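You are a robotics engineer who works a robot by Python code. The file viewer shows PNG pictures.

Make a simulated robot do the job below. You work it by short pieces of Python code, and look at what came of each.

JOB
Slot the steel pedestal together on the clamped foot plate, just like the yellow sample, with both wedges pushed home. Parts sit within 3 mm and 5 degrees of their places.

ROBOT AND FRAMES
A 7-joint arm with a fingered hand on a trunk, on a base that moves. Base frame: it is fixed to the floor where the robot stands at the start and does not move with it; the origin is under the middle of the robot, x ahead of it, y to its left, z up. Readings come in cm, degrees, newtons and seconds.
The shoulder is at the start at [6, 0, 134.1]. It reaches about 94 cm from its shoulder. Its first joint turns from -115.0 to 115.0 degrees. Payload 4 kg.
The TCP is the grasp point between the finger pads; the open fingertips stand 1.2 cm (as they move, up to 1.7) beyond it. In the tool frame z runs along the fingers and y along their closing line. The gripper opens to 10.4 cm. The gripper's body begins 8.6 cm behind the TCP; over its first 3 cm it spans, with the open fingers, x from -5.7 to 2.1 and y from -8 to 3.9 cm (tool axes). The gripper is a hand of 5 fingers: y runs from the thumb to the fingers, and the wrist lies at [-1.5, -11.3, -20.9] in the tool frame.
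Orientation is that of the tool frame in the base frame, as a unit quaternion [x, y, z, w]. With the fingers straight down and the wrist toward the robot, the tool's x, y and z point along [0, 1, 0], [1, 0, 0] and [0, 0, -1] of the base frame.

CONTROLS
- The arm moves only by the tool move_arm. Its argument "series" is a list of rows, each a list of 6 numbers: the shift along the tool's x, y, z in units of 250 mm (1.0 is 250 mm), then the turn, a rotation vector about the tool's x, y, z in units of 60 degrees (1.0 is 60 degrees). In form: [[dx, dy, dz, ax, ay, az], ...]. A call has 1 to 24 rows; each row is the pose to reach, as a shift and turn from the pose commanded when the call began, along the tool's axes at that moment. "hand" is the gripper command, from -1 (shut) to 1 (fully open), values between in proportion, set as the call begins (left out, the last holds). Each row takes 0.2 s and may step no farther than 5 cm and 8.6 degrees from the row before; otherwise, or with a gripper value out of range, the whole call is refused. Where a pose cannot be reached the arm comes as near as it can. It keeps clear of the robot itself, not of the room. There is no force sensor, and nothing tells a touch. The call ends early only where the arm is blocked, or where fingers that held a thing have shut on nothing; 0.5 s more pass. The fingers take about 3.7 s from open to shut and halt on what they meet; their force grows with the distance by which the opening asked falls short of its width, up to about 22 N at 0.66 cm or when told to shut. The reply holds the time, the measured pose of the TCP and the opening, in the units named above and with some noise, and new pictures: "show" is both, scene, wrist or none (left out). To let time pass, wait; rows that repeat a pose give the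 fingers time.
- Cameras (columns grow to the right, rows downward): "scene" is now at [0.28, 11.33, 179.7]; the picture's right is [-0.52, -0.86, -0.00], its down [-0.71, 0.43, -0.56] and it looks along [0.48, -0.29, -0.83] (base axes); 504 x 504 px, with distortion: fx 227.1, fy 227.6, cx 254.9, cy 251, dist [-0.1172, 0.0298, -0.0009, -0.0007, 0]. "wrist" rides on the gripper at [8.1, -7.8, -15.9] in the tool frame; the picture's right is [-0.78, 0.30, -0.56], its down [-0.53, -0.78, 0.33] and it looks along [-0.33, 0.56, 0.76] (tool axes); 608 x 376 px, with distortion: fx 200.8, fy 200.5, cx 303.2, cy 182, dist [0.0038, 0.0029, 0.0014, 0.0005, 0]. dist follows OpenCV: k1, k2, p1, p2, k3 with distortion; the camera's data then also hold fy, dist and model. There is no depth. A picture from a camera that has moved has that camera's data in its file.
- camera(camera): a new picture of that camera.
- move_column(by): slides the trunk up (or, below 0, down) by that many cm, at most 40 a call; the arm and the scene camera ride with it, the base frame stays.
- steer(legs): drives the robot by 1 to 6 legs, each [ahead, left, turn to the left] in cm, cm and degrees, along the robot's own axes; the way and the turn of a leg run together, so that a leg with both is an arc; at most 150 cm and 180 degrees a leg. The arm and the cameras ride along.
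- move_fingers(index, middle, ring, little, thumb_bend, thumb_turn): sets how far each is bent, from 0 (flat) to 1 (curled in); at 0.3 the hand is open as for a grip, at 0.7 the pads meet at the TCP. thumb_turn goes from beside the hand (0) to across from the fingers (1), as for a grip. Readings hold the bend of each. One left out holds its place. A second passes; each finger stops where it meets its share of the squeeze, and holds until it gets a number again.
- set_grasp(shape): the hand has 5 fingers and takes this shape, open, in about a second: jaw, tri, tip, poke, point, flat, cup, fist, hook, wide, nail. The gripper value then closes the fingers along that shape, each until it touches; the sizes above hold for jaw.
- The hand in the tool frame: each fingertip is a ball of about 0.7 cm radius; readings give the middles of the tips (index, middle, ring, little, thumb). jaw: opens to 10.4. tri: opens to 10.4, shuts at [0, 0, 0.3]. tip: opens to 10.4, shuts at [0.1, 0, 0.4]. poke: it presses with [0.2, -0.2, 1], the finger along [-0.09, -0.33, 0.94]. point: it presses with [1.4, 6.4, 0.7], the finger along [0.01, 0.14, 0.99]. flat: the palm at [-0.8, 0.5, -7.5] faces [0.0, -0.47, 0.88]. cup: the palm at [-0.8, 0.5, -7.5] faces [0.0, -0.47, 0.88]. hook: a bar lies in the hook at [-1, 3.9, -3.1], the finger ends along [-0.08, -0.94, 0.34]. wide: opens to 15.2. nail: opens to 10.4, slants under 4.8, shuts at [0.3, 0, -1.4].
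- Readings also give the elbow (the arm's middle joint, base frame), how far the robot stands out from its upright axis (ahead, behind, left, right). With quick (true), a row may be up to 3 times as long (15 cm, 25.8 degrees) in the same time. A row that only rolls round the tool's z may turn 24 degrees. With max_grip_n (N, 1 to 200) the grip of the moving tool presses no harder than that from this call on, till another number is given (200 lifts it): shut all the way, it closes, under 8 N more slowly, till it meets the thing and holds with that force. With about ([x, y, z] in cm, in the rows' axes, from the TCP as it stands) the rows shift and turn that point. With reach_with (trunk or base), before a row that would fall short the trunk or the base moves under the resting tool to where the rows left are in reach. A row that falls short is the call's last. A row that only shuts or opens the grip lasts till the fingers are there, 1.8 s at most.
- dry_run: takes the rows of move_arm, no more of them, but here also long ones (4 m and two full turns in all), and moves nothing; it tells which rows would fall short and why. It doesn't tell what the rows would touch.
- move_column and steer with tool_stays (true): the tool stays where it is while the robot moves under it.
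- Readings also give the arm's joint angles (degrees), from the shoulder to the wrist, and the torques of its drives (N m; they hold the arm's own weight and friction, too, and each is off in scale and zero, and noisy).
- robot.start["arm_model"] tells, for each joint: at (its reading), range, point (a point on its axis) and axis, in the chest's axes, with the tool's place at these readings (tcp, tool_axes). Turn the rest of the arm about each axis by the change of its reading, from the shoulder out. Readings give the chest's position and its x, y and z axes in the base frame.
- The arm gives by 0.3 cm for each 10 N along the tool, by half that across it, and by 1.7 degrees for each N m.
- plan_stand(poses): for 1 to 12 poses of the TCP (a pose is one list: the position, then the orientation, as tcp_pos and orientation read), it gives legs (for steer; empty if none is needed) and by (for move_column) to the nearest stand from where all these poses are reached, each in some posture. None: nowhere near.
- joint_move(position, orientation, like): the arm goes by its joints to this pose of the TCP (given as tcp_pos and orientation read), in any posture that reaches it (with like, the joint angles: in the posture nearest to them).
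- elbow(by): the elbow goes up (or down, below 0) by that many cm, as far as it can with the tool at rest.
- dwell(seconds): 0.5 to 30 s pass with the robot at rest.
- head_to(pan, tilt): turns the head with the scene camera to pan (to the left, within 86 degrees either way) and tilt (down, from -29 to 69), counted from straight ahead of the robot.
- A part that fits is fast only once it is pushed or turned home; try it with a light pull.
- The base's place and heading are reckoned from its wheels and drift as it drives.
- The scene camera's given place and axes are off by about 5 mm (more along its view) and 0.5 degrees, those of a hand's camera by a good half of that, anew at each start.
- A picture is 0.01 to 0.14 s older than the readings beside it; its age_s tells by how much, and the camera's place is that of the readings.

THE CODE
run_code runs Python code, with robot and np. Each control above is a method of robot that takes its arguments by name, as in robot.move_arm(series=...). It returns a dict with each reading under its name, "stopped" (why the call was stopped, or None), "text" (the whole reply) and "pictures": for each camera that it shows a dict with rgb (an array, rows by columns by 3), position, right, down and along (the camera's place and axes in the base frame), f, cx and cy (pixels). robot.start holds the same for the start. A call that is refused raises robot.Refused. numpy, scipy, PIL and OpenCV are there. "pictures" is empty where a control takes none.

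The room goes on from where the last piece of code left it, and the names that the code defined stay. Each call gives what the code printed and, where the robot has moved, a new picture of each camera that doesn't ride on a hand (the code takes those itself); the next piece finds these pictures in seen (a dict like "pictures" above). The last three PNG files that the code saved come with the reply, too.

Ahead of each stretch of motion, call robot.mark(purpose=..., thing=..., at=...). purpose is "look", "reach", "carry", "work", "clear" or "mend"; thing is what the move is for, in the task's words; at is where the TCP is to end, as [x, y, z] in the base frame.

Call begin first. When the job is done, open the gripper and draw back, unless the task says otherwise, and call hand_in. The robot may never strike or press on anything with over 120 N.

Request:
begin()

```text
The code runs in /workdir/runs/start0.
time_s: 0.0
tcp_pos: [22.55, -38.15, 107.84]
orientation: [0.707, 0.707, 0.001, 0.0]
gripper_width: 10.36
shape: jaw
bend: [0.3, 0.3, 0.3, 0.3, 0.3, 0.97]
fingertips: [[0.62, 5.74, 0.28], [-1.02, 5.89, 0.41], [-2.72, 5.81, 0.04], [-4.27, 5.66, -1.9], [-0.03, -5.89, 0.15]]
joint angles: [89.7, 43.1, 8.9, 109.9, -123.0, -37.4, 47.1]
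joint torques: [-2.82, -17.45, 2.23, -2.77, 0.08, -0.74, -0.13]
elbow: [5.99, -23.84, 159.83]
trunk travel left (down, up): [-92.1, 6.9]
robot x, y, heading: [0.08, -0.02, -0.1]
stands out: [30.3, 27.6, 27.6, 45.6]
chest position: [0.06, -0.19, 134.08]
chest axes: [[1.0, 0.0, -0.0002], [0.0, 1.0, 0.0009], [0.0002, -0.0009, 1.0]]
head pan, tilt: [-31.2, 56.1]
at 0 s; pictures: scene
```

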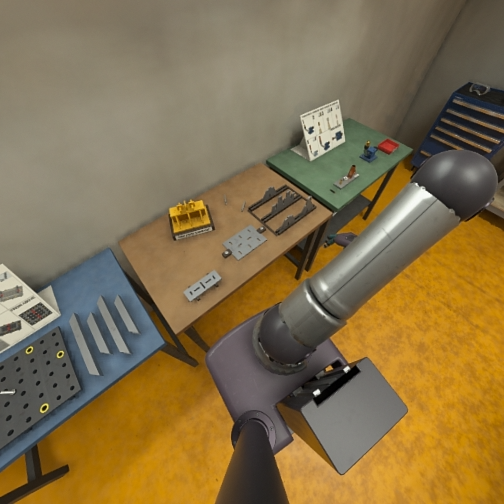

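```python
import numpy as np, cv2
from PIL import Image
s=robot.start
print(s.keys())
for k,v in s.items():
    if k not in('pictures',): print(k, v)
p=s['pictures']
for k,v in p.items():
    print(k,{a:(b if a!='rgb' else b.shape) for a,b in v.items()})
im=p['scene']['rgb']
Image.fromarray(im[150:330,140:340]).resize((1200,1080),Image.LANCZOS).save('a.png')
```

```text
dict_keys(['stopped', 'text', 'time_s', 'tcp_pos', 'orientation', 'gripper_width', 'shape', 'bend', 'fingertips', 'joint angles', 'joint torques', 'elbow', 'trunk travel left (down, up)', 'robot x, y, heading', 'stands out', 'chest position', 'chest axes', 'head pan, tilt', 'pictures', 'arm_model'])
stopped None
text time_s: 0.0
tcp_pos: [22.55, -38.15, 107.84]
orientation: [0.707, 0.707, 0.001, 0.0]
gripper_width: 10.36
shape: jaw
bend: [0.3, 0.3, 0.3, 0.3, 0.3, 0.97]
fingertips: [[0.62, 5.74, 0.28], [-1.02, 5.89, 0.41], [-2.72, 5.81, 0.04], [-4.27, 5.66, -1.9], [-0.03, -5.89, 0.15]]
joint angles: [89.7, 43.1, 8.9, 109.9, -123.0, -37.4, 47.1]
joint torques: [-2.82, -17.45, 2.23, -2.77, 0.08, -0.74, -0.13]
elbow: [5.99, -23.84, 159.83]
trunk travel left (down, up): [-92.1, 6.9]
robot x, y, heading: [0.08, -0.02, -0.1]
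stands out: [30.3, 27.6, 27.6, 45.6]
chest position: [0.06, -0.19, 134.08]
chest axes: [[1.0, 0.0, -0.0002], [0.0, 1.0, 0.0009], [0.0002, -0.0009, 1.0]]
head pan, tilt: [-31.2, 56.1]
time_s 0.0
tcp_pos [22.55, -38.15, 107.84]
orientation [0.707, 0.707, 0.001, 0.0]
gripper_width 10.36
shape jaw
bend [0.3, 0.3, 0.3, 0.3, 0.3, 0.97]
fingertips [[0.62, 5.74, 0.28], [-1.02, 5.89, 0.41], [-2.72, 5.81, 0.04], [-4.27, 5.66, -1.9], [-0.03, -5.89, 0.15]]
joint angles [89.7, 43.1, 8.9, 109.9, -123.0, -37.4, 47.1]
joint torques [-2.82, -17.45, 2.23, -2.77, 0.08, -0.74, -0.13]
elbow [5.99, -23.84, 159.83]
trunk travel left (down, up) [-92.1, 6.9]
robot x, y, heading [0.08, -0.02, -0.1]
stands out [30.3, 27.6, 27.6, 45.6]
chest position [0.06, -0.19, 134.08]
chest axes [[1.0, 0.0, -0.0002], [0.0, 1.0, 0.0009], [0.0002, -0.0009, 1.0]]
head pan, tilt [-31.2, 56.1]
arm_model {'at': [89.74, 43.07, 8.9, 109.86, -122.96, -37.42, 47.09], 'range': [[-112.0, 112.0], [-18.0, 155.0], [-147.0, 147.0], [2.0, 152.0], [-164.0, 164.0], [-115.0, 115.0], [-172.0, 172.0]], 'point': [[5.98, 0.12, -9.99], [5.97, 0.13, 0.01], [6.01, -7.04, 7.69], [6.08, -23.75, 25.6], [7.73, -28.76, 15.72], [11.25, -39.39, -5.27], [15.47, -39.41, -10.86]], 'axis': [[0.0002, -0.0009, -1.0], [1.0, 0.0046, 0.0002], [0.003, -0.6822, 0.7312], [0.9874, 0.1177, 0.1058], [0.1478, -0.447, -0.8822], [-0.5847, 0.68, -0.4425], [0.602, -0.0019, -0.7985]], 'slides': [False, False, False, False, False, False, False], 'tcp': [22.6, -37.94, -26.2], 'tool_axes': [[0.0002, 1.0, -0.0022], [1.0, -0.0002, 0.0003], [0.0003, -0.0022, -1.0]]}
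scene {'position': array([  0.28,  11.33, 179.7 ]), 'right': array([-5.180e-01, -8.554e-01, -7.000e-04]), 'down': array([-0.7099,  0.4304, -0.5575]), 'along': array([ 0.4772, -0.2883, -0.8302]), 'f': 227.1, 'cx': 254.9, 'cy': 251.0, 'fy': 227.6, 'dist': array([-0.1172,  0.0298, -0.0009, -0.0007,  0.    ]), 'model': 'radial', 'age_s': 0.094, 'rgb': (504, 504, 3)}
wrist {'position': array([ 14.79, -30.14, 123.74]), 'right': array([ 0.2944, -0.7765,  0.5571]), 'down': array([-0.7777, -0.5335, -0.3327]), 'along': array([ 0.5555, -0.3354, -0.7609]), 'f': 200.8, 'cx': 303.2, 'cy': 182.0, 'fy': 200.5, 'dist': array([0.0038, 0.0029, 0.0014, 0.0005, 0.    ]), 'model': 'radial', 'age_s': 0.105, 'rgb': (376, 608, 3)}
at 0 s; pictures: a.png
```

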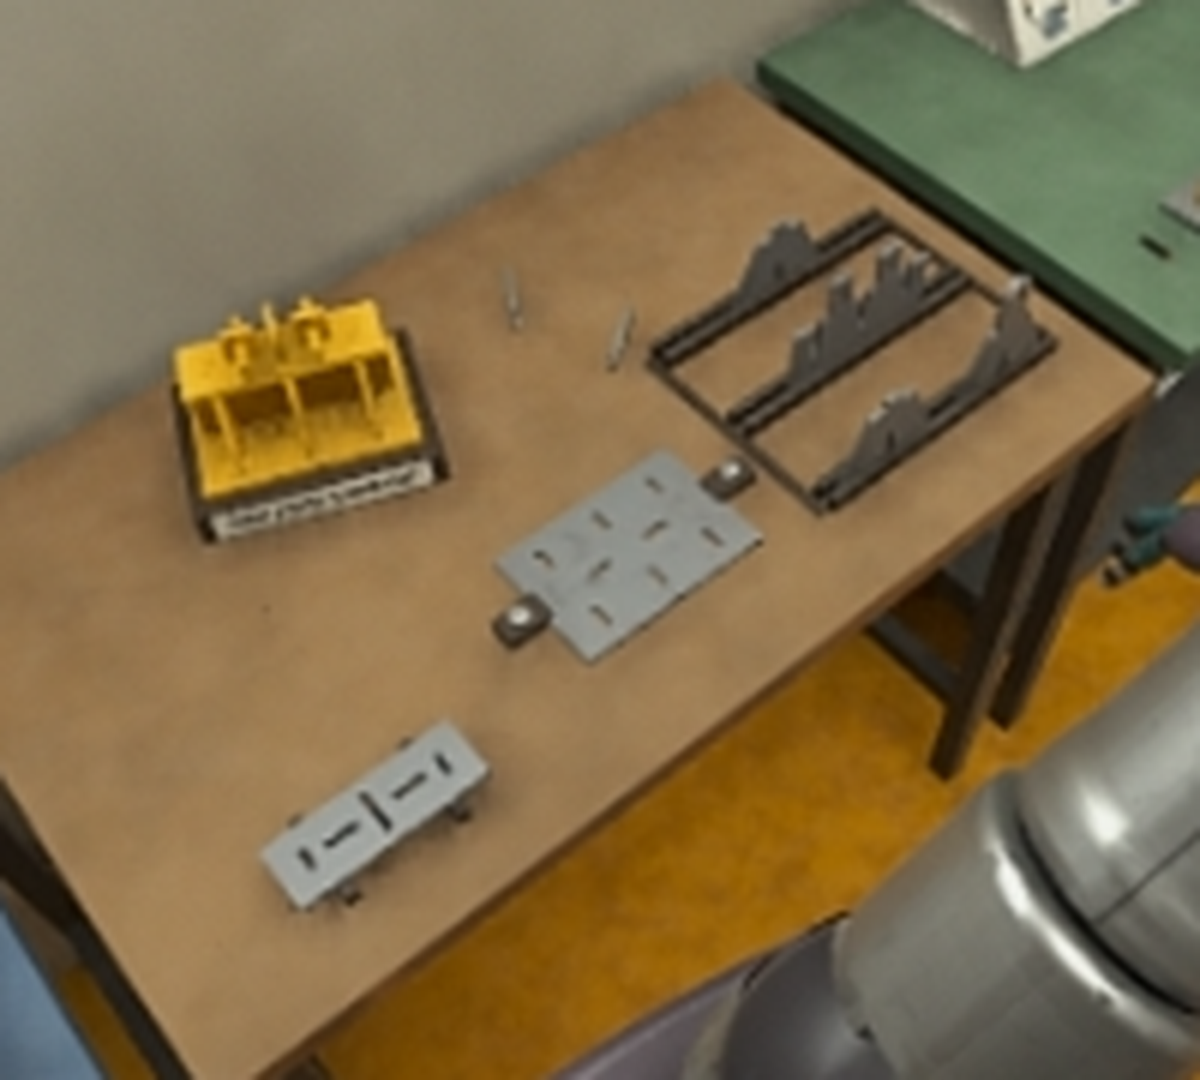

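```python
im=p['wrist']['rgb']
Image.fromarray(im).resize((1216*1,752),Image.LANCZOS).save('a.png')
import inspect
print([m for m in dir(robot) if not m.startswith('_')])
r=robot.camera(camera='scene')
print(r['text'])
```

```text
['Refused', 'start']
taken
at 0 s; pictures: a.png
```

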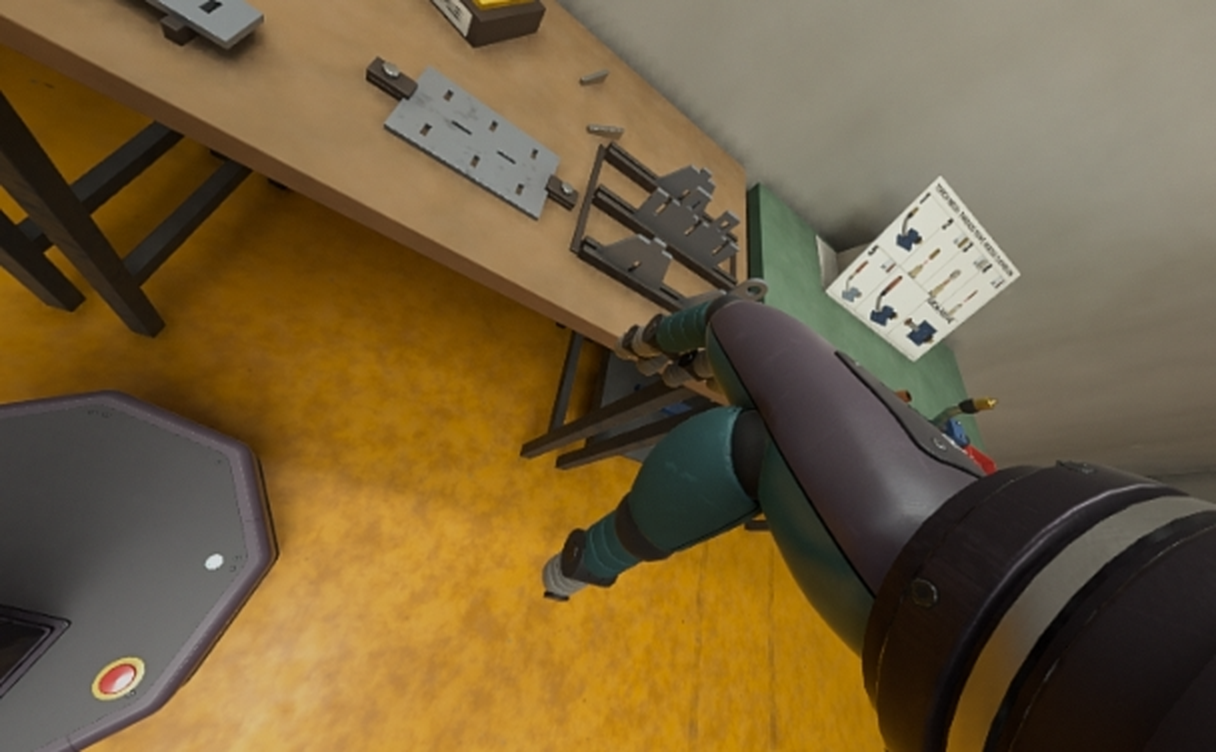

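```python
from scipy.spatial.transform import Rotation as Rot
def Kd(c):
    return np.array([[c['f'],0,c['cx']],[0,c.get('fy',c['f']),c['cy']],[0,0,1.]]), np.array(c['dist'],float)
def Rc(c):
    R=np.array([c['right'],c['down'],c['along']],float)
    U,_,Vt=np.linalg.svd(R); return U@Vt
def ray(c,uv):
    K,d=Kd(c)
    n=cv2.undistortPointsIter(np.array(uv,float).reshape(-1,1,2),K,d,None,None,(3,100,1e-10)).reshape(-1,2)
    v=np.c_[n,np.ones(len(n))]@Rc(c)
    return v/np.linalg.norm(v,axis=1,keepdims=True)
def proj(c,P):
    K,d=Kd(c); P=np.array(P,float).reshape(-1,3)
    X=(P-c['position'])@Rc(c).T
    uv,_=cv2.projectPoints(X,np.zeros(3),np.zeros(3),K,d)
    return uv.reshape(-1,2)
def onz(c,uv,z):
    v=ray(c,uv); t=(z-c['position'][2])/v[:,2]
    return c['position']+v*t[:,None]
def onplane(c,uv,p0,n):
    v=ray(c,uv); n=np.array(n,float); t=((np.array(p0)-c['position'])@n)/(v@n)
    return c['position']+v*t[:,None]
def tri(obs):
    A=np.zeros((3,3));b=np.zeros(3)
    rs=[]
    for c,uv in obs:
        v=ray(c,uv)[0];M=np.eye(3)-np.outer(v,v);A+=M;b+=M@c['position'];rs.append((M,c['position']))
    P=np.linalg.solve(A,b)
    return P,[round(float(np.linalg.norm(M@(P-o))),2) for M,o in rs]
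def snap(cam,n=8):
    cs=[robot.camera(camera=cam)['pictures'][cam] for i in range(n)]
    c=dict(cs[-1])
    c['rgb']=np.mean([x['rgb'].astype(np.float32) for x in cs],axis=0)
    for k in('position','right','down','along'):
        c[k]=np.mean([x[k] for x in cs],axis=0)
    c['spread']=np.std([x['position'] for x in cs],axis=0)
    return c
def crop(c,x0,y0,x1,y1,sc=8,name='a.png',pts=None,lines=None,grid=10,gain=1.0,gamma=1.0):
    im=np.clip(255*(np.clip(c['rgb'].astype(np.float32)*gain,0,255)/255)**gamma,0,255)[y0:y1,x0:x1]
    im=np.clip(cv2.resize(im,None,fx=sc,fy=sc,interpolation=cv2.INTER_CUBIC),0,255).astype(np.uint8)
    im=np.ascontiguousarray(im)
    f=lambda u,v:(int(round((u-x0+.5)*sc-.5)),int(round((v-y0+.5)*sc-.5)))
    if grid:
        for u in range((x0//grid+1)*grid,x1,grid):
            a=f(u,y0);cv2.line(im,(a[0],0),(a[0],8),(0,255,255),1);cv2.putText(im,str(u),(a[0]-12,20),0,0.4,(0,255,255),1)
            for v in range((y0//grid+1)*grid,y1,grid):
                cv2.circle(im,f(u,v),1,(0,255,255),-1)
        for v in range((y0//grid+1)*grid,y1,grid):
            a=f(x0,v);cv2.line(im,(0,a[1]),(8,a[1]),(0,255,255),1);cv2.putText(im,str(v),(10,a[1]+4),0,0.4,(0,255,255),1)
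    if pts is not None:
        for u,v in pts: cv2.circle(im,f(u,v),3,(255,0,0),1)
    if lines is not None:
        for L in lines:
            for i in range(len(L)-1):
                if np.abs(L[i]).max()<5000 and np.abs(L[i+1]).max()<5000:
                    cv2.line(im,f(*L[i]),f(*L[i+1]),(255,0,0),1,cv2.LINE_AA)
    Image.fromarray(im).save(name)
S0=snap('scene',12);W0=snap('wrist',12)
print(S0['spread'],W0['spread'],S0['position'],W0['position'])
crop(S0,210,175,330,275,10,'a.png')
crop(W0,170,20,390,170,6,'b.png')
crop(S0,160,190,225,250,16,'c.png')
print(robot.camera(camera='scene').keys())
```

```text
[5.55111512e-17 0.00000000e+00 2.84217094e-14] [5.32907052e-15 1.06581410e-14 0.00000000e+00] [  0.28  11.33 179.7 ] [ 14.79 -30.14 123.74]
dict_keys(['stopped', 'text', 'taken', 'pictures'])
at 0 s; pictures: a.png, b.png, c.png
```

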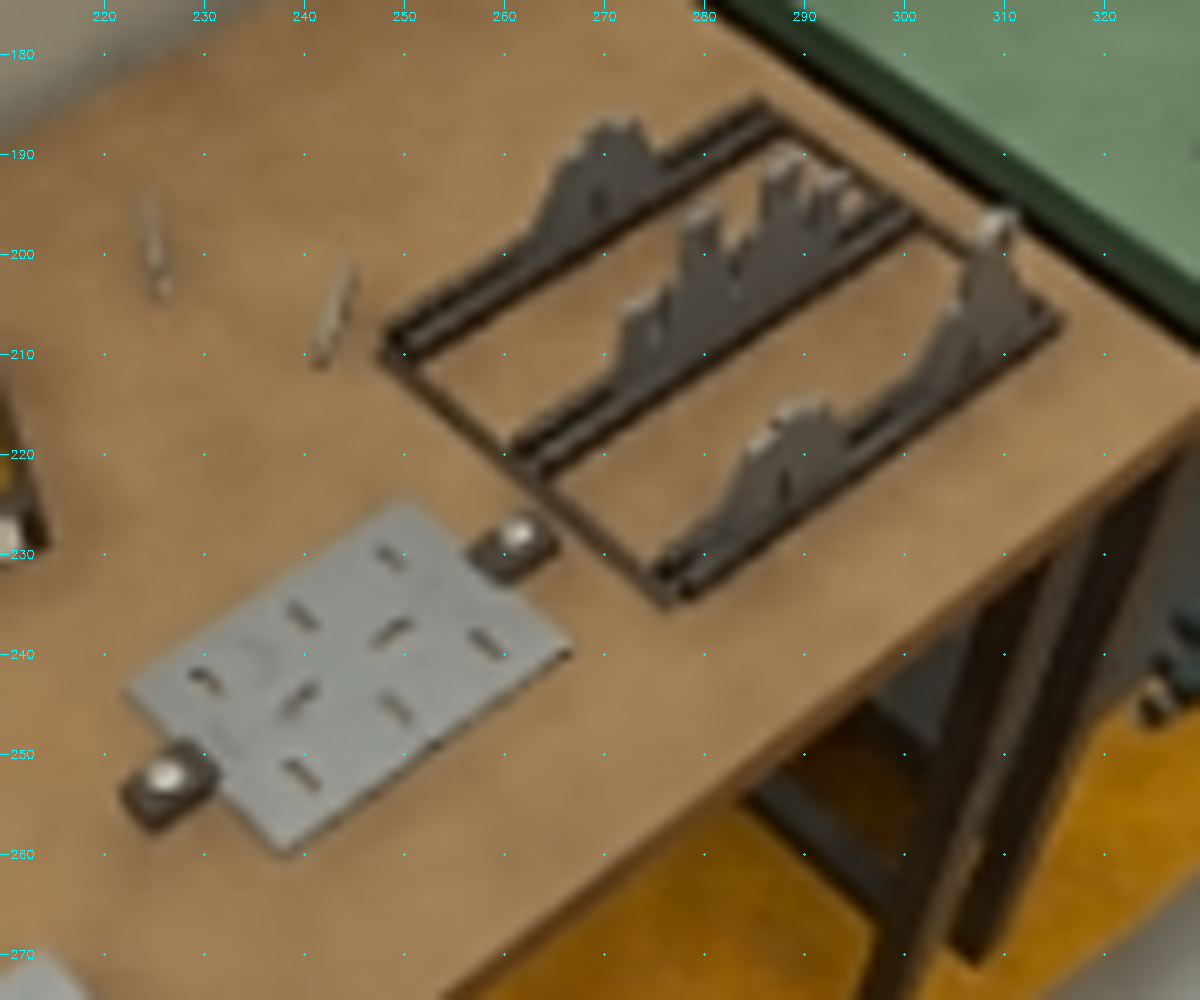

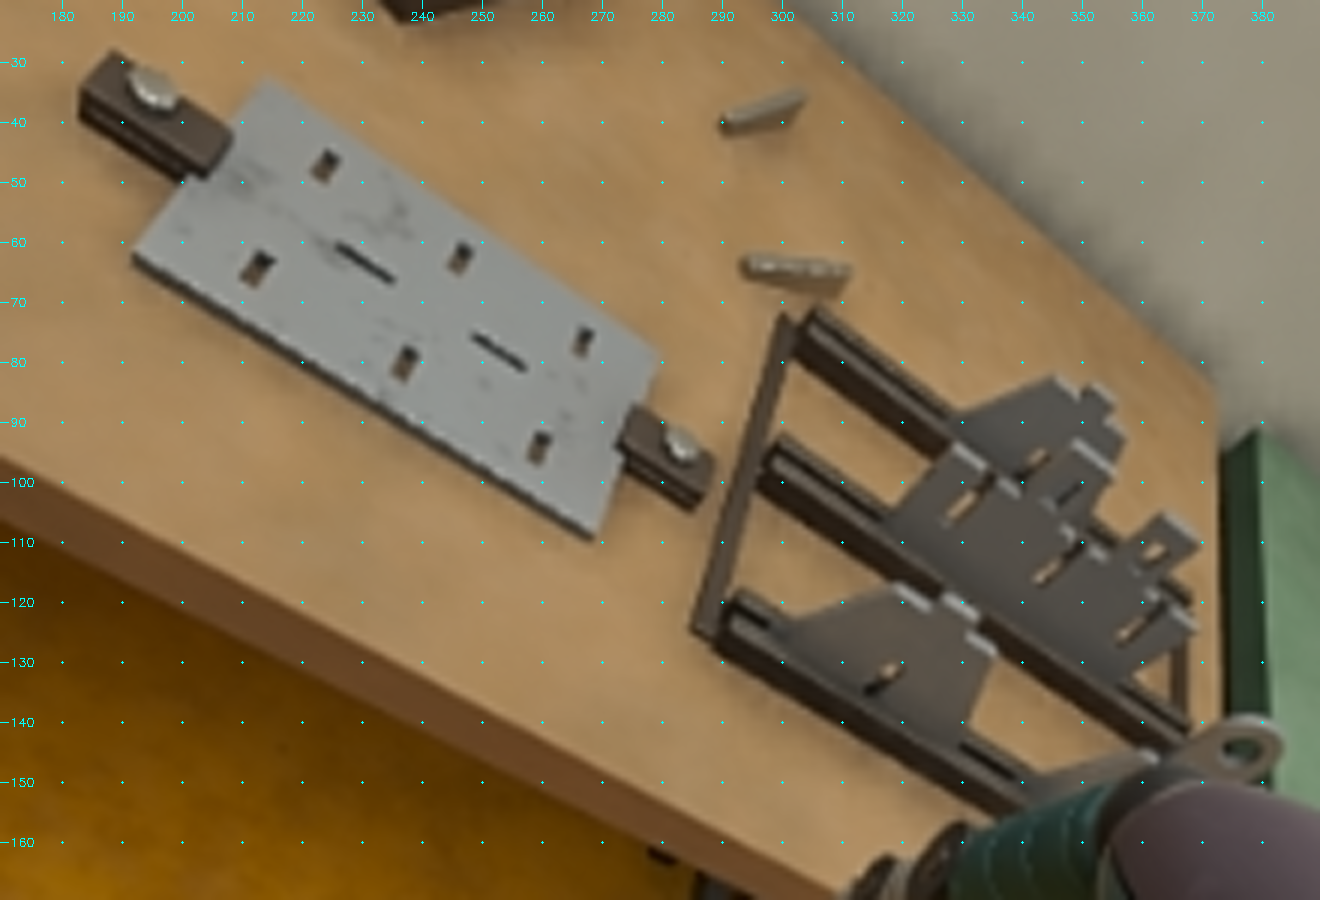

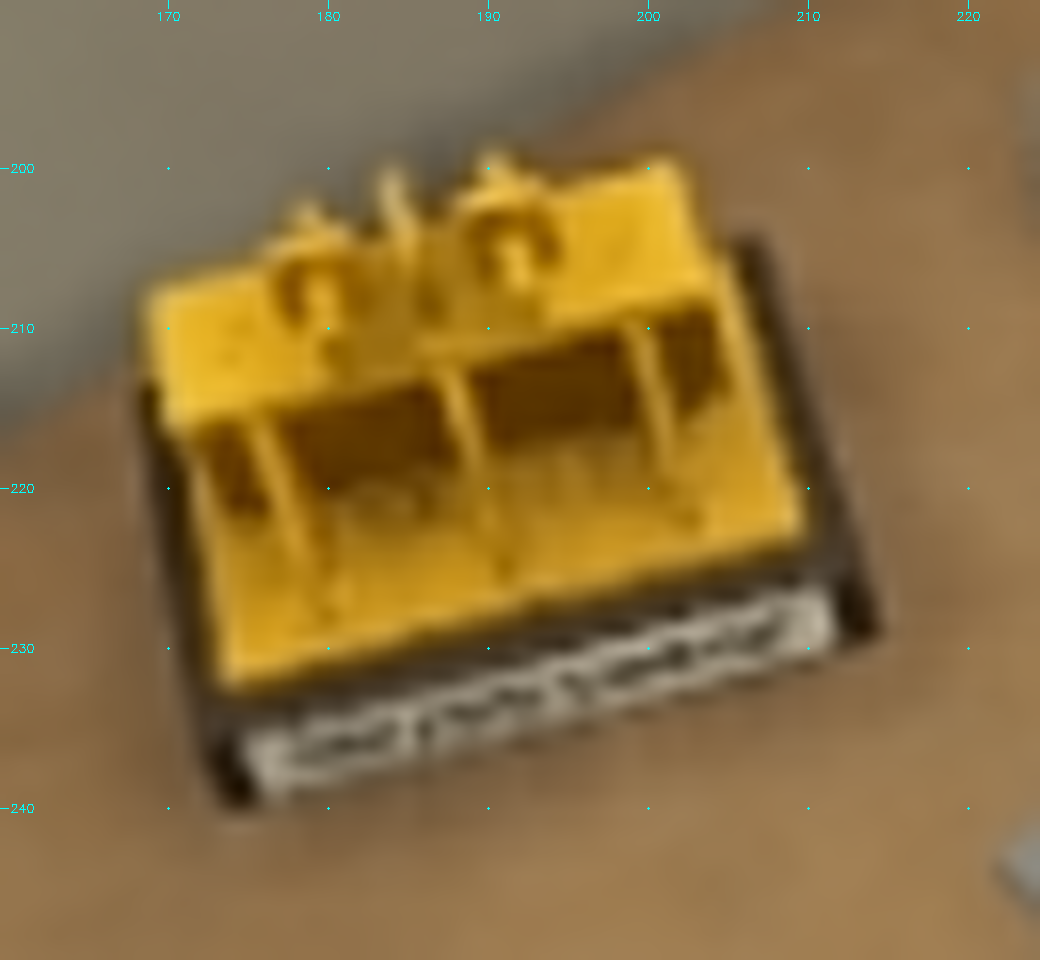

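```python
np.set_printoptions(precision=2,suppress=True,linewidth=150)
pairs={'fp_nl':((237.8,260.2),(191.7,61.7)),'fp_fl':((221.8,243.5),(214.3,32.2)),'fp_fr':((250,224),(279.3,78.5)),'fp_nr':((266.8,239),(268.7,108)),
'boltL':((226.2,252.2),(195.3,34.2)),'boltR':((261.5,228),(283.2,93.3)),
's1':((239.8,252),(212.5,64.2)),'s2':((230.2,242.7),(223.8,47.2)),'s3':((249.3,245.3),(237,80)),'s4':((239.8,236.2),(246.3,62.5)),'s5':((258.2,239),(259.5,94.2)),'s6':((248.6,230.2),(266.8,76.3)),
'eye':((309.3,197.5),(376.8,144.3)),'tenL':((279.8,195.7),(351.8,95.8)),'tenR':((287.8,190.7),(366.5,107.5)),'ribN':((290,215.3),(329.5,120.3)),'ribF':((271,186.7),(353,85))}
for k,(a,b) in pairs.items():
    print(k,*tri([(S0,a),(W0,b)]))
```

```text
fp_nl [ 54.23 -11.46  84.41] [0.51, 0.51]
fp_fl [67.43 -9.22 84.49] [0.44, 0.44]
fp_fr [ 71.66 -28.46  83.83] [0.54, 0.54]
fp_nr [ 57.93 -30.67  84.29] [0.47, 0.47]
boltL [60.29 -8.33 86.12] [0.52, 0.52]
boltR [ 64.8  -31.64  85.69] [0.4, 0.4]
s1 [ 57.77 -14.52  84.55] [0.61, 0.61]
s2 [ 65.58 -13.12  84.35] [0.56, 0.56]
s3 [ 58.87 -20.64  84.48] [0.65, 0.65]
s4 [ 66.59 -19.32  84.49] [0.6, 0.6]
s5 [ 60.25 -26.8   84.15] [0.57, 0.57]
s6 [ 67.9  -25.42  84.31] [0.53, 0.53]
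eye [ 64.52 -62.28  93.5 ] [0.26, 0.26]
tenL [ 72.78 -48.08  94.79] [0.29, 0.29]
tenR [ 73.98 -54.4   94.7 ] [0.2, 0.2]
ribN [ 59.36 -45.14  92.9 ] [0.61, 0.61]
ribF [ 82.93 -48.93  92.87] [0.68, 0.68]
at 0 s; pictures: none, as the robot has not moved
```

```python
def ortho(c,z,x0,x1,y0,y1,ppc=10,name='a.png',grid=5,ret=False,gain=1.0):
    # image: up = +x, left=+y
    ys=y1-(np.arange(int((y1-y0)*ppc))+.5)/ppc; xs=x1-(np.arange(int((x1-x0)*ppc))+.5)/ppc
    Y,X=np.meshgrid(ys,xs)
    P=np.c_[X.ravel(),Y.ravel(),np.full(X.size,z)]
    uv=fproj(c,P).reshape(*X.shape,2).astype(np.float32)
    im=cv2.remap(c['rgb'].astype(np.float32)*gain,uv[...,0],uv[...,1],cv2.INTER_CUBIC)
    im=np.ascontiguousarray(np.clip(im,0,255).astype(np.uint8))
    if grid:
        for x in np.arange(np.ceil(x0/grid)*grid,x1,grid):
            r=int((x1-x)*ppc);cv2.putText(im,'%g'%x,(2,r+4),0,0.4,(0,255,255),1)
            for y in np.arange(np.ceil(y0/grid)*grid,y1,grid):
                cv2.circle(im,(int((y1-y)*ppc),r),1,(0,255,255),-1)
        for y in np.arange(np.ceil(y0/grid)*grid,y1,grid):
            cv2.putText(im,'%g'%y,(int((y1-y)*ppc)-10,12),0,0.4,(0,255,255),1)
    if ret: return im
    Image.fromarray(im).save(name)
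def fproj(c,P):
    P=np.array(P,float).reshape(-1,3)
    X=(P-c['position'])@Rc(c).T
    z=np.maximum(X[:,2],1e-3)
    x=X[:,0]/z;y=X[:,1]/z;r2=np.minimum(x*x+y*y,9)
    k1,k2,p1,p2,k3=c['dist']
    g=1+k1*r2+k2*r2*r2+k3*r2**3
    xd=x*g+2*p1*x*y+p2*(r2+2*x*x);yd=y*g+p1*(r2+2*y*y)+2*p2*x*y
    return np.c_[c['f']*xd+c['cx'],c['fy']*yd+c['cy']]
ortho(S0,83.7,20,110,-90,40,9,'a.png',grid=10)
print(onz(S0,[(175.5,334.5),(332.5,212.5),(260,163),(119,244)],83.7))
```

```text
[[ 36.72  28.18  83.7 ]
 [ 55.06 -74.9   83.7 ]
 [117.23 -63.63  83.7 ]
 [ 97.51  38.65  83.7 ]]
at 0 s; pictures: a.png
```

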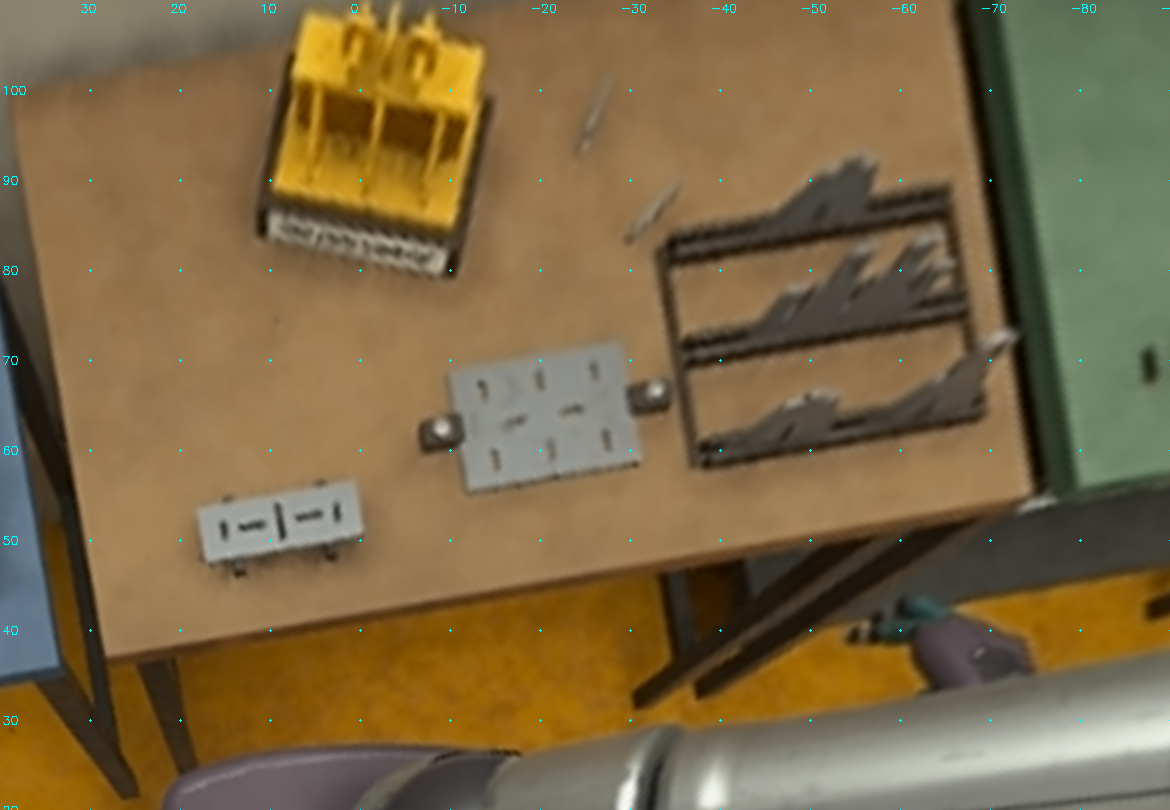

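```python
import time
from scipy.optimize import least_squares
AM=robot.start['arm_model']
at=np.array(AM['at']);RNG=np.array(AM['range']);PT=np.array(AM['point']);AX=np.array(AM['axis']);AX/=np.linalg.norm(AX,axis=1,keepdims=True)
def fk(q,full=False):
    R=np.eye(3);t=np.zeros(3);pts=[];axs=[]
    for i in range(7):
        pts.append(R@PT[i]+t);axs.append(R@AX[i])
        Ri=Rot.from_rotvec(AX[i]*np.radians(q[i]-at[i])).as_matrix()
        t=R@(PT[i]-Ri@PT[i])+t;R=R@Ri
    p=R@np.array(AM['tcp'])+t;Rt=R@np.array(AM['tool_axes']).T
    return (p,Rt,np.array(pts),np.array(axs)) if full else (p,Rt)
print(fk(at), np.linalg.norm(PT[3]-PT[1]),np.linalg.norm(PT[5]-PT[3]))
R0=np.array([[0,1,0],[1,0,0],[0,0,-1.]]).T
def Rz(a): return Rot.from_euler('z',a,degrees=True).as_matrix()
def Rx(a): return Rot.from_euler('x',a,degrees=True).as_matrix()
def Ry(a): return Rot.from_euler('y',a,degrees=True).as_matrix()
def down(yaw): return Rz(yaw)@R0
def pose7(p,R): return [float(x) for x in list(p)+list(Rot.from_matrix(R).as_quat())]
for nm,uvs,uvw in [('w1 thin',(241.8,210.5),(293.5,64.5)),('w1 tall',(244.7,201),(311,64.5)),('w2 thin',(225.8,204),(290.2,40.5)),('w2 tall',(224.3,194.8),(303.3,35.5))]:
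    print(nm,*tri([(S0,uvs),(W0,uvw)]))
poses={'web':((73.4,-51.2,91),10),'webP':((63,-20,91),10),'ribN':((59.4,-45,91),10),'eye':((63,-62,93),10),'ribF':((83,-49,91),10),
'ribP+':((63,-20,91),100),'ribP-':((63,-20,91),-80),'cap':((51,9,86),10),'w1+':((87,-33,85),45),'w2+':((96,-26,85),70),'w1-':((87,-33,85),-135),'w2-':((96,-26,85),-110)}
for ks in (['web','webP','ribN','eye','ribF','ribP+','cap'],['web','webP','ribN','eye','ribF','ribP+','cap','w1+','w2+'],['web','webP','ribN','eye','ribF','ribP+','ribP-','cap','w1+','w2+'],['web','webP','ribN','eye','ribF','ribP+','cap','w1-','w2-']):
    r=robot.plan_stand(poses=[pose7(poses[k][0],down(poses[k][1])) for k in ks]);print(r['text'])
```

```text
(array([ 22.6 , -37.94, -26.2 ]), array([[ 0.,  1.,  0.],
       [ 1., -0., -0.],
       [-0.,  0., -1.]])) 35.00163710456984 34.98993283788924
w1 thin [ 82.95 -29.53  83.76] [0.62, 0.62]
w1 tall [ 87.58 -34.2   85.37] [0.45, 0.45]
w2 thin [ 92.35 -23.98  84.02] [0.56, 0.56]
w2 tall [ 98.69 -26.37  85.41] [0.4, 0.4]
legs: [[22.5, -22.5, 0.0]]
by: 0.0
legs: [[30.0, -30.0, 0.0]]
by: -10.0
legs: [[30.0, -30.0, 0.0]]
by: -10.0
legs: [[30.0, -15.0, 0.0], [0.0, 0.0, -15.0]]
by: -10.0
at 0 s; pictures: scene
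```

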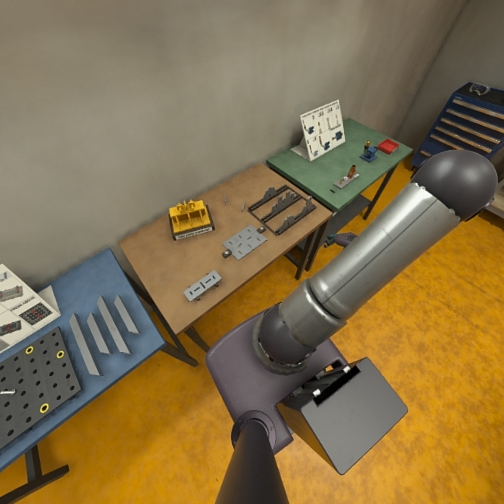

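```python
def ik(p,R,q0,w=0.002):
    def f(q):
        a,B=fk(q)
        return np.r_[a-p,Rot.from_matrix(B@R.T).as_rotvec()*30,w*(q-q0)]
    q0c=np.clip(q0,RNG[:,0]+1e-3,RNG[:,1]-1e-3)
    s=least_squares(f,q0c,bounds=(RNG[:,0],RNG[:,1]),max_nfev=40)
    return s.x,np.linalg.norm(s.fun[:6])
def tochest(p,R,base,h):
    Rb=Rz(base[2]);return Rb.T@(np.array(p,float)-[base[0],base[1],h]),Rb.T@R
def margin(q): return np.minimum(q-RNG[:,0],RNG[:,1]-q)
WR=np.array([-1.5,-11.3,-20.9])
for ub,vb,h in [(18,-36,130),(21,-36,126)]:
    b=Rz(10)@[ub,vb,0];base=(b[0],b[1],10)
    print('base',np.round(base,1),h)
    for k,(pp,yaw) in poses.items():
        pc,Rcst=tochest(pp,down(yaw),base,h)
        wr=pc+Rcst@WR
        q,e=ik(pc,Rcst,at)
        print(k,'d=%.1f'%np.linalg.norm(wr-PT[1]),q.round(0),'err %.2f'%e,'elbow',fk(q,True)[2][3].round(0))
crop(S0,190,280,420,490,5,'a.png',grid=20)
crop(W0,0,0,320,376,3,'b.png',grid=20,gamma=0.7)
```

```text
base [ 24.  -32.3  10. ] 130
web d=44.1 [ 50.  63.   5. 102. -65. -25.  19.] err 0.00 elbow [ 26. -24.  16.]
webP d=29.7 [ -6.  63.   3. 130.   8. -50.  -1.] err 0.00 elbow [37.  3. 16.]
ribN d=31.2 [ 48.  62.  -4. 127. -46. -46.  -7.] err 0.00 elbow [ 26. -23.  16.]
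eye d=44.0 [  84.   63.   21.  102. -110.  -19.   36.] err 0.00 elbow [  9. -31.  16.]
ribF d=50.7 [ 47.  69.  15.  87. -79. -12.  36.] err 0.00 elbow [ 28. -24.  13.]
ribP+ d=40.8 [  30.   66.   23.  109. -143.  -24.   36.] err 0.00 elbow [ 34. -16.  14.]
ribP- d=41.2 [-46.  65. -21. 108. -21.  31. 143.] err 0.04 elbow [28. 23. 15.]
cap d=44.6 [-36.  79.  32. 101.  61. -60. -28.] err 0.01 elbow [34. 20.  7.]
w1+ d=56.8 [  32.   81.   16.   72. -123.  -22.   61.] err 0.00 elbow [ 35. -18.   6.]
w2+ d=68.4 [  16.   98.    3.   25. -139.  -55.   79.] err 0.01 elbow [39. -9. -5.]
w1- d=68.9 [ 11. 103.  42.  21. -65.  95. 153.] err 0.01 elbow [39. -6. -8.]
w2- d=74.5 [ -3. 108.  49.   2. -79.  89. 129.] err 3.58 elbow [ 39.   2. -11.]
base [ 26.9 -31.8  10. ] 126
web d=40.7 [ 56.  56.   8. 109. -69. -24.  20.] err 0.00 elbow [ 22. -24.  19.]
webP d=25.0 [ -6.  55.   4. 138.  10. -51.  -2.] err 0.00 elbow [35.  3. 20.]
ribN d=27.6 [ 55.  54.  -4. 134. -52. -44.  -7.] err 0.00 elbow [ 22. -23.  21.]
eye d=41.6 [  86.   55.   17.  107. -113.  -24.   40.] err 0.00 elbow [  8. -29.  20.]
ribF d=47.1 [ 51.  61.  16.  95. -80. -13.  36.] err 0.00 elbow [ 25. -24.  17.]
ribP+ d=36.5 [  33.   58.   25.  117. -143.  -23.   36.] err 0.00 elbow [ 31. -16.  18.]
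ribP- d=37.1 [-14.  56.  17. 116. 115. -53.  -4.] err 0.04 elbow [34.  7. 20.]
cap d=41.6 [-34.  76.  39. 107.  63. -68. -29.] err 0.01 elbow [34. 19.  9.]
w1+ d=52.6 [  37.   73.   19.   83. -122.  -19.   57.] err 0.00 elbow [ 33. -20.  10.]
w2+ d=64.3 [  19.   85.    7.   47. -139.  -48.   73.] err 0.00 elbow [ 39. -11.   3.]
w1- d=64.7 [ 15.  89.  29.  45. -52.  88. 160.] err 0.00 elbow [40. -9.  1.]
w2- d=70.5 [ -3. 106.  50.   2. -80.  95. 128.] err 0.38 elbow [ 40.   2. -10.]
at 0 s; pictures: a.png, b.png
```

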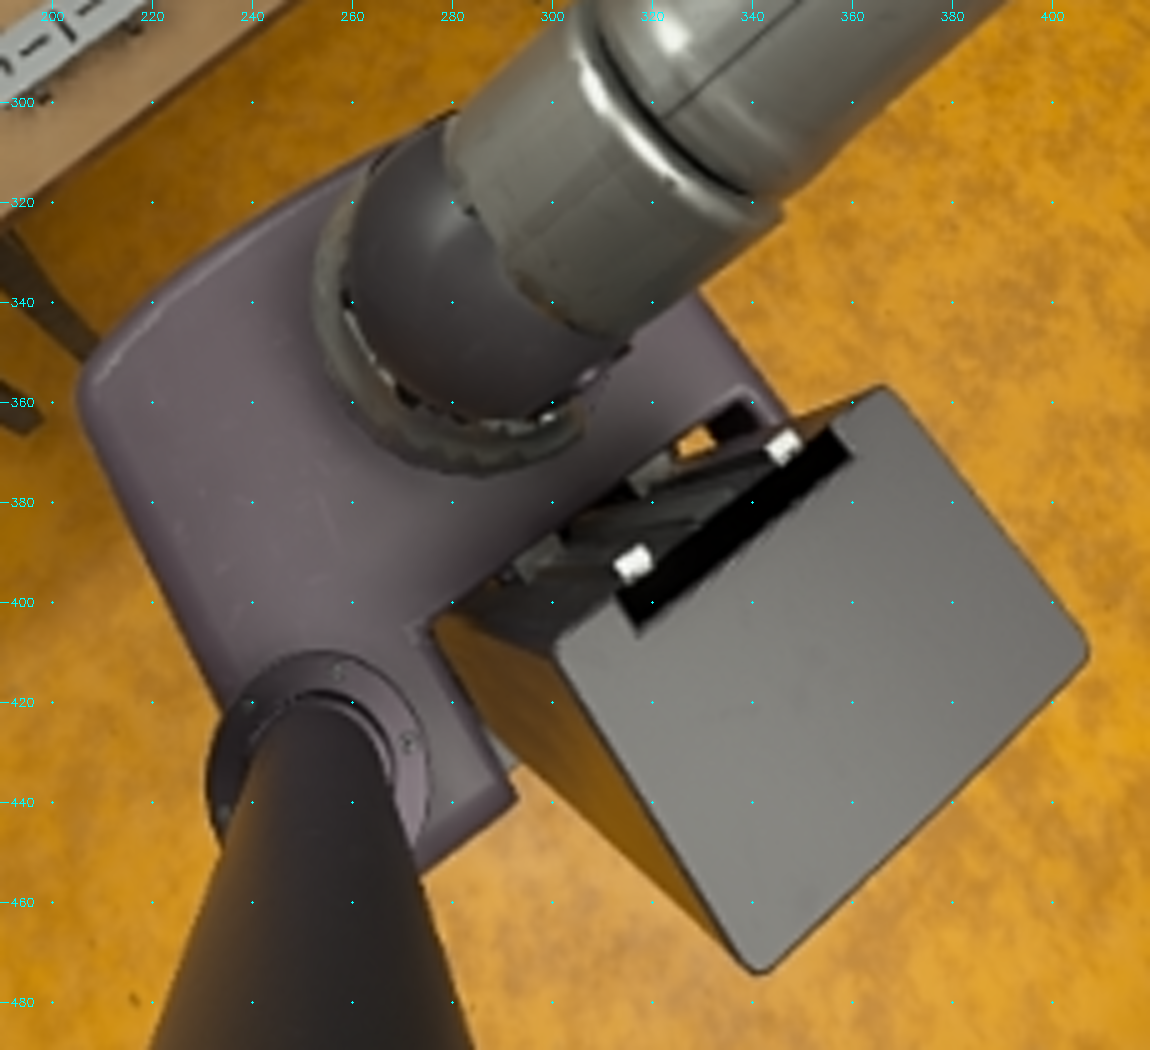

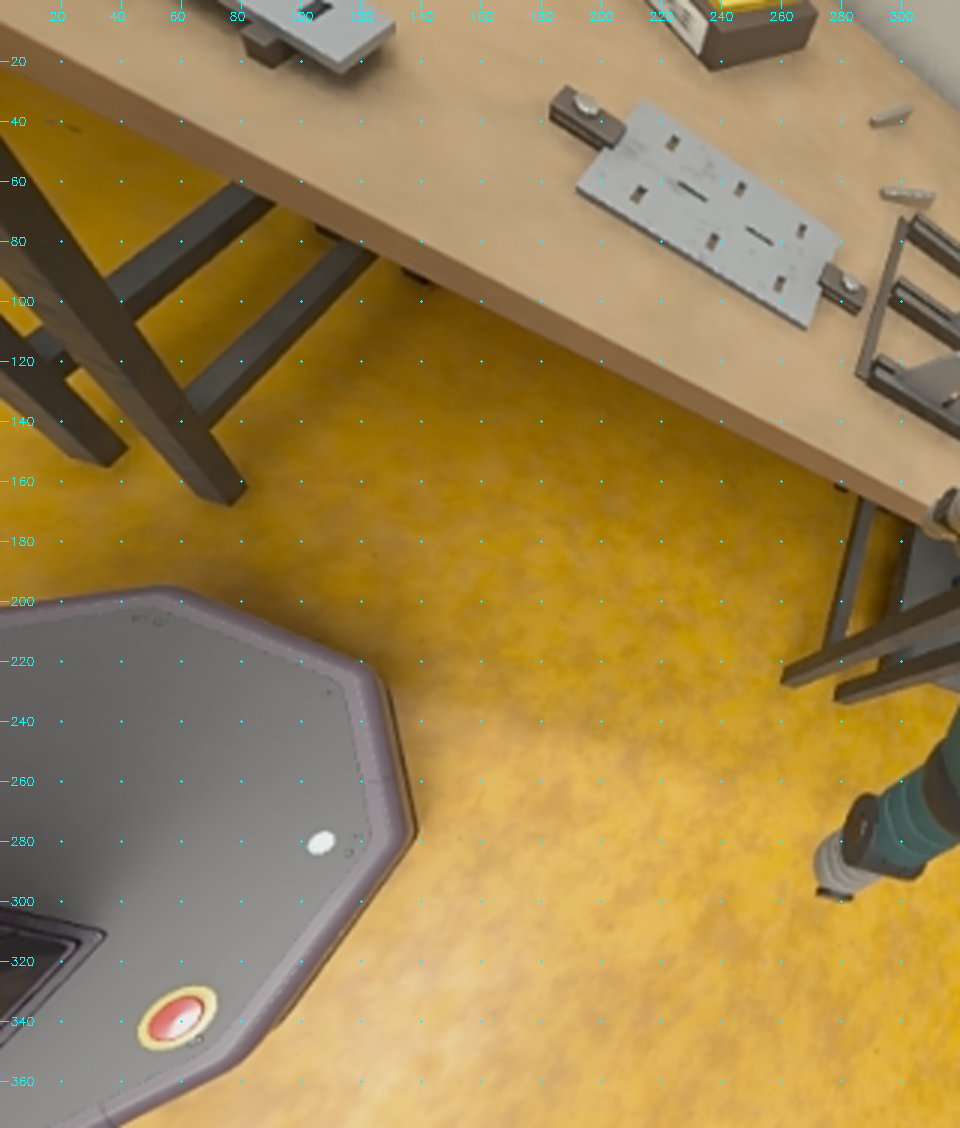

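```python
legs=onz(W0,[(77,168),(261,228),(278,233)],0)
print((Rz(-10)@legs.T).T)
assert (Rz(-10)@legs[1])[1]<-70
robot.mark(purpose='reach',thing='steel web plate in the rack',at=[54.7,-65.6,107.8])
r=robot.steer(legs=[[23.0,-34.1,10.0]])
print(r['text'])
S1=snap('scene',12);W1=snap('wrist',12)
crop(W1,0,0,608,376,2,'a.png',grid=50)
crop(S1,100,150,400,400,4,'b.png',grid=20)
```

```text
[[ 43.57  14.44   0.  ]
 [ 43.   -76.97   0.  ]
 [ 43.31 -89.51  -0.  ]]
time_s: 2.9
tcp_pos: [55.31, -66.46, 107.79]
orientation: [0.647, 0.763, 0.001, -0.001]
gripper_width: 10.36
shape: jaw
bend: [0.3, 0.3, 0.3, 0.3, 0.3, 0.97]
fingertips: [[0.62, 5.74, 0.28], [-1.02, 5.89, 0.41], [-2.72, 5.81, 0.04], [-4.27, 5.66, -1.9], [-0.03, -5.89, 0.15]]
joint angles: [89.7, 43.1, 8.8, 109.8, -123.0, -37.5, 47.1]
joint torques: [-2.75, -17.55, 2.35, -2.95, 0.17, -0.65, -0.05]
elbow: [36.57, -55.13, 159.71]
trunk travel left (down, up): [-92.1, 6.9]
robot x, y, heading: [26.84, -32.73, 9.3]
stands out: [30.2, 27.6, 27.6, 45.6]
chest position: [26.78, -32.49, 134.18]
chest axes: [[0.9867, 0.1626, -0.0002], [-0.1626, 0.9867, 0.0011], [0.0004, -0.0011, 1.0]]
head pan, tilt: [-31.2, 56.1]
at 3 s; pictures: scene, a.png, b.png
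```

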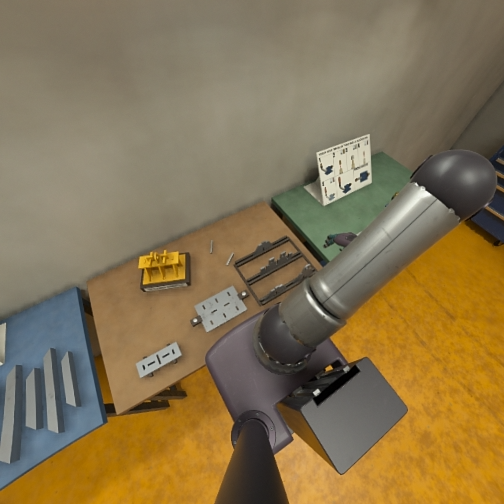

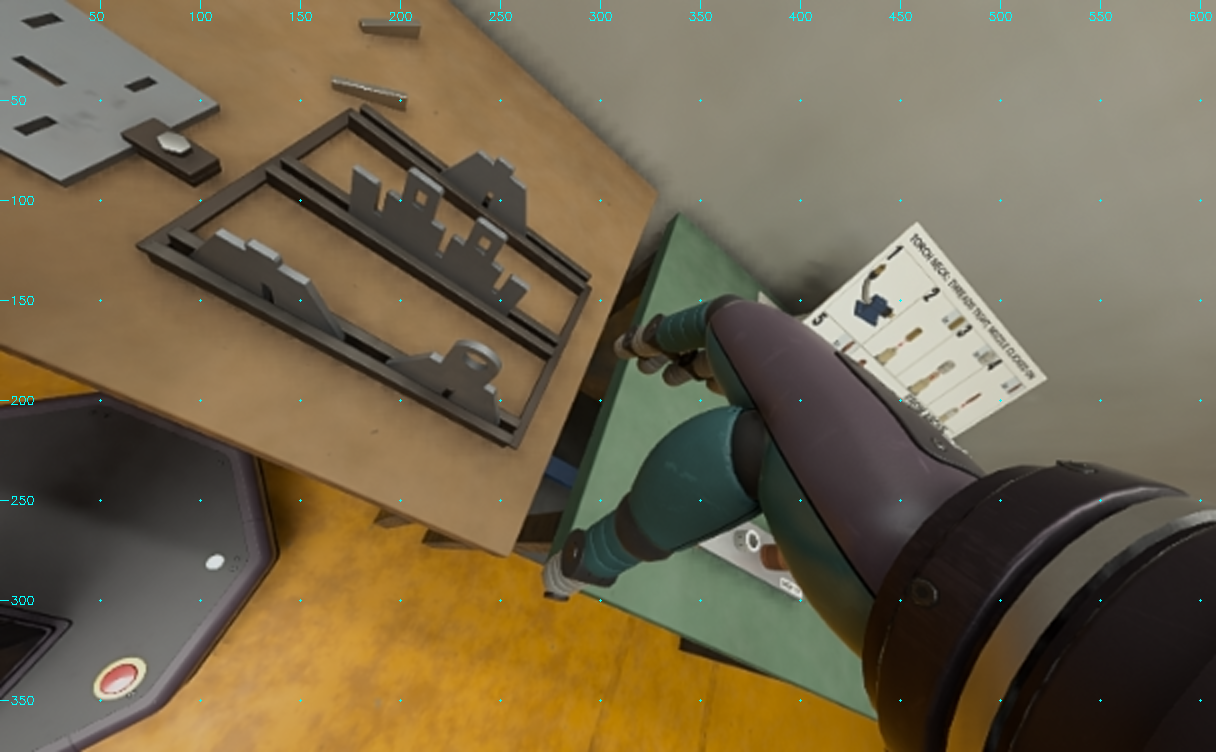

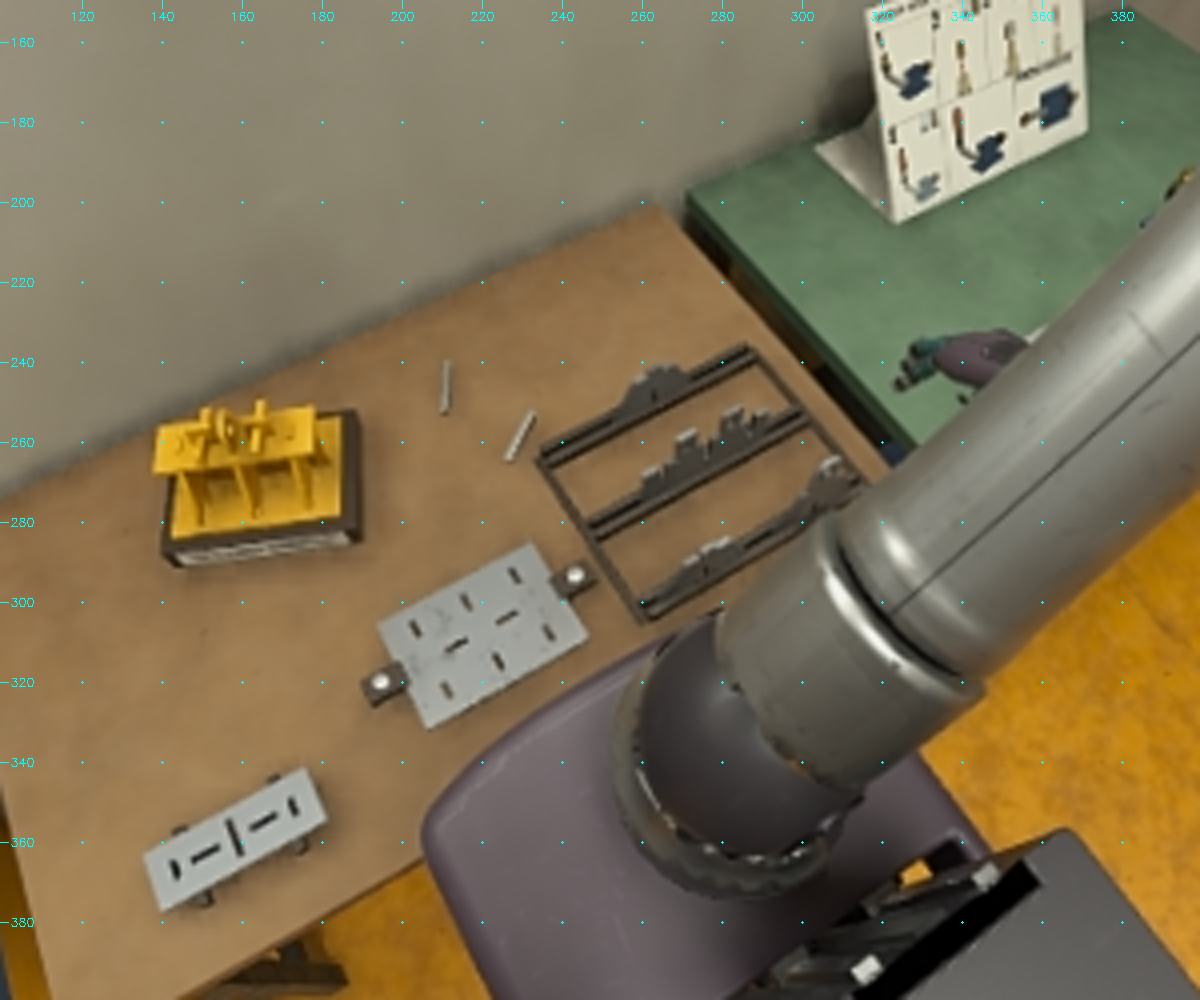

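```python
R1=r
W1['r']=r;W0['r']=robot.start
crop(W1,165,65,275,165,11,'a.png',gain=1.3)
crop(W1,85,105,265,225,7,'b.png',gain=1.3)
crop(S1,132,243,196,296,18,'c.png')
```

```text
at 3 s; pictures: a.png, b.png, c.png
```

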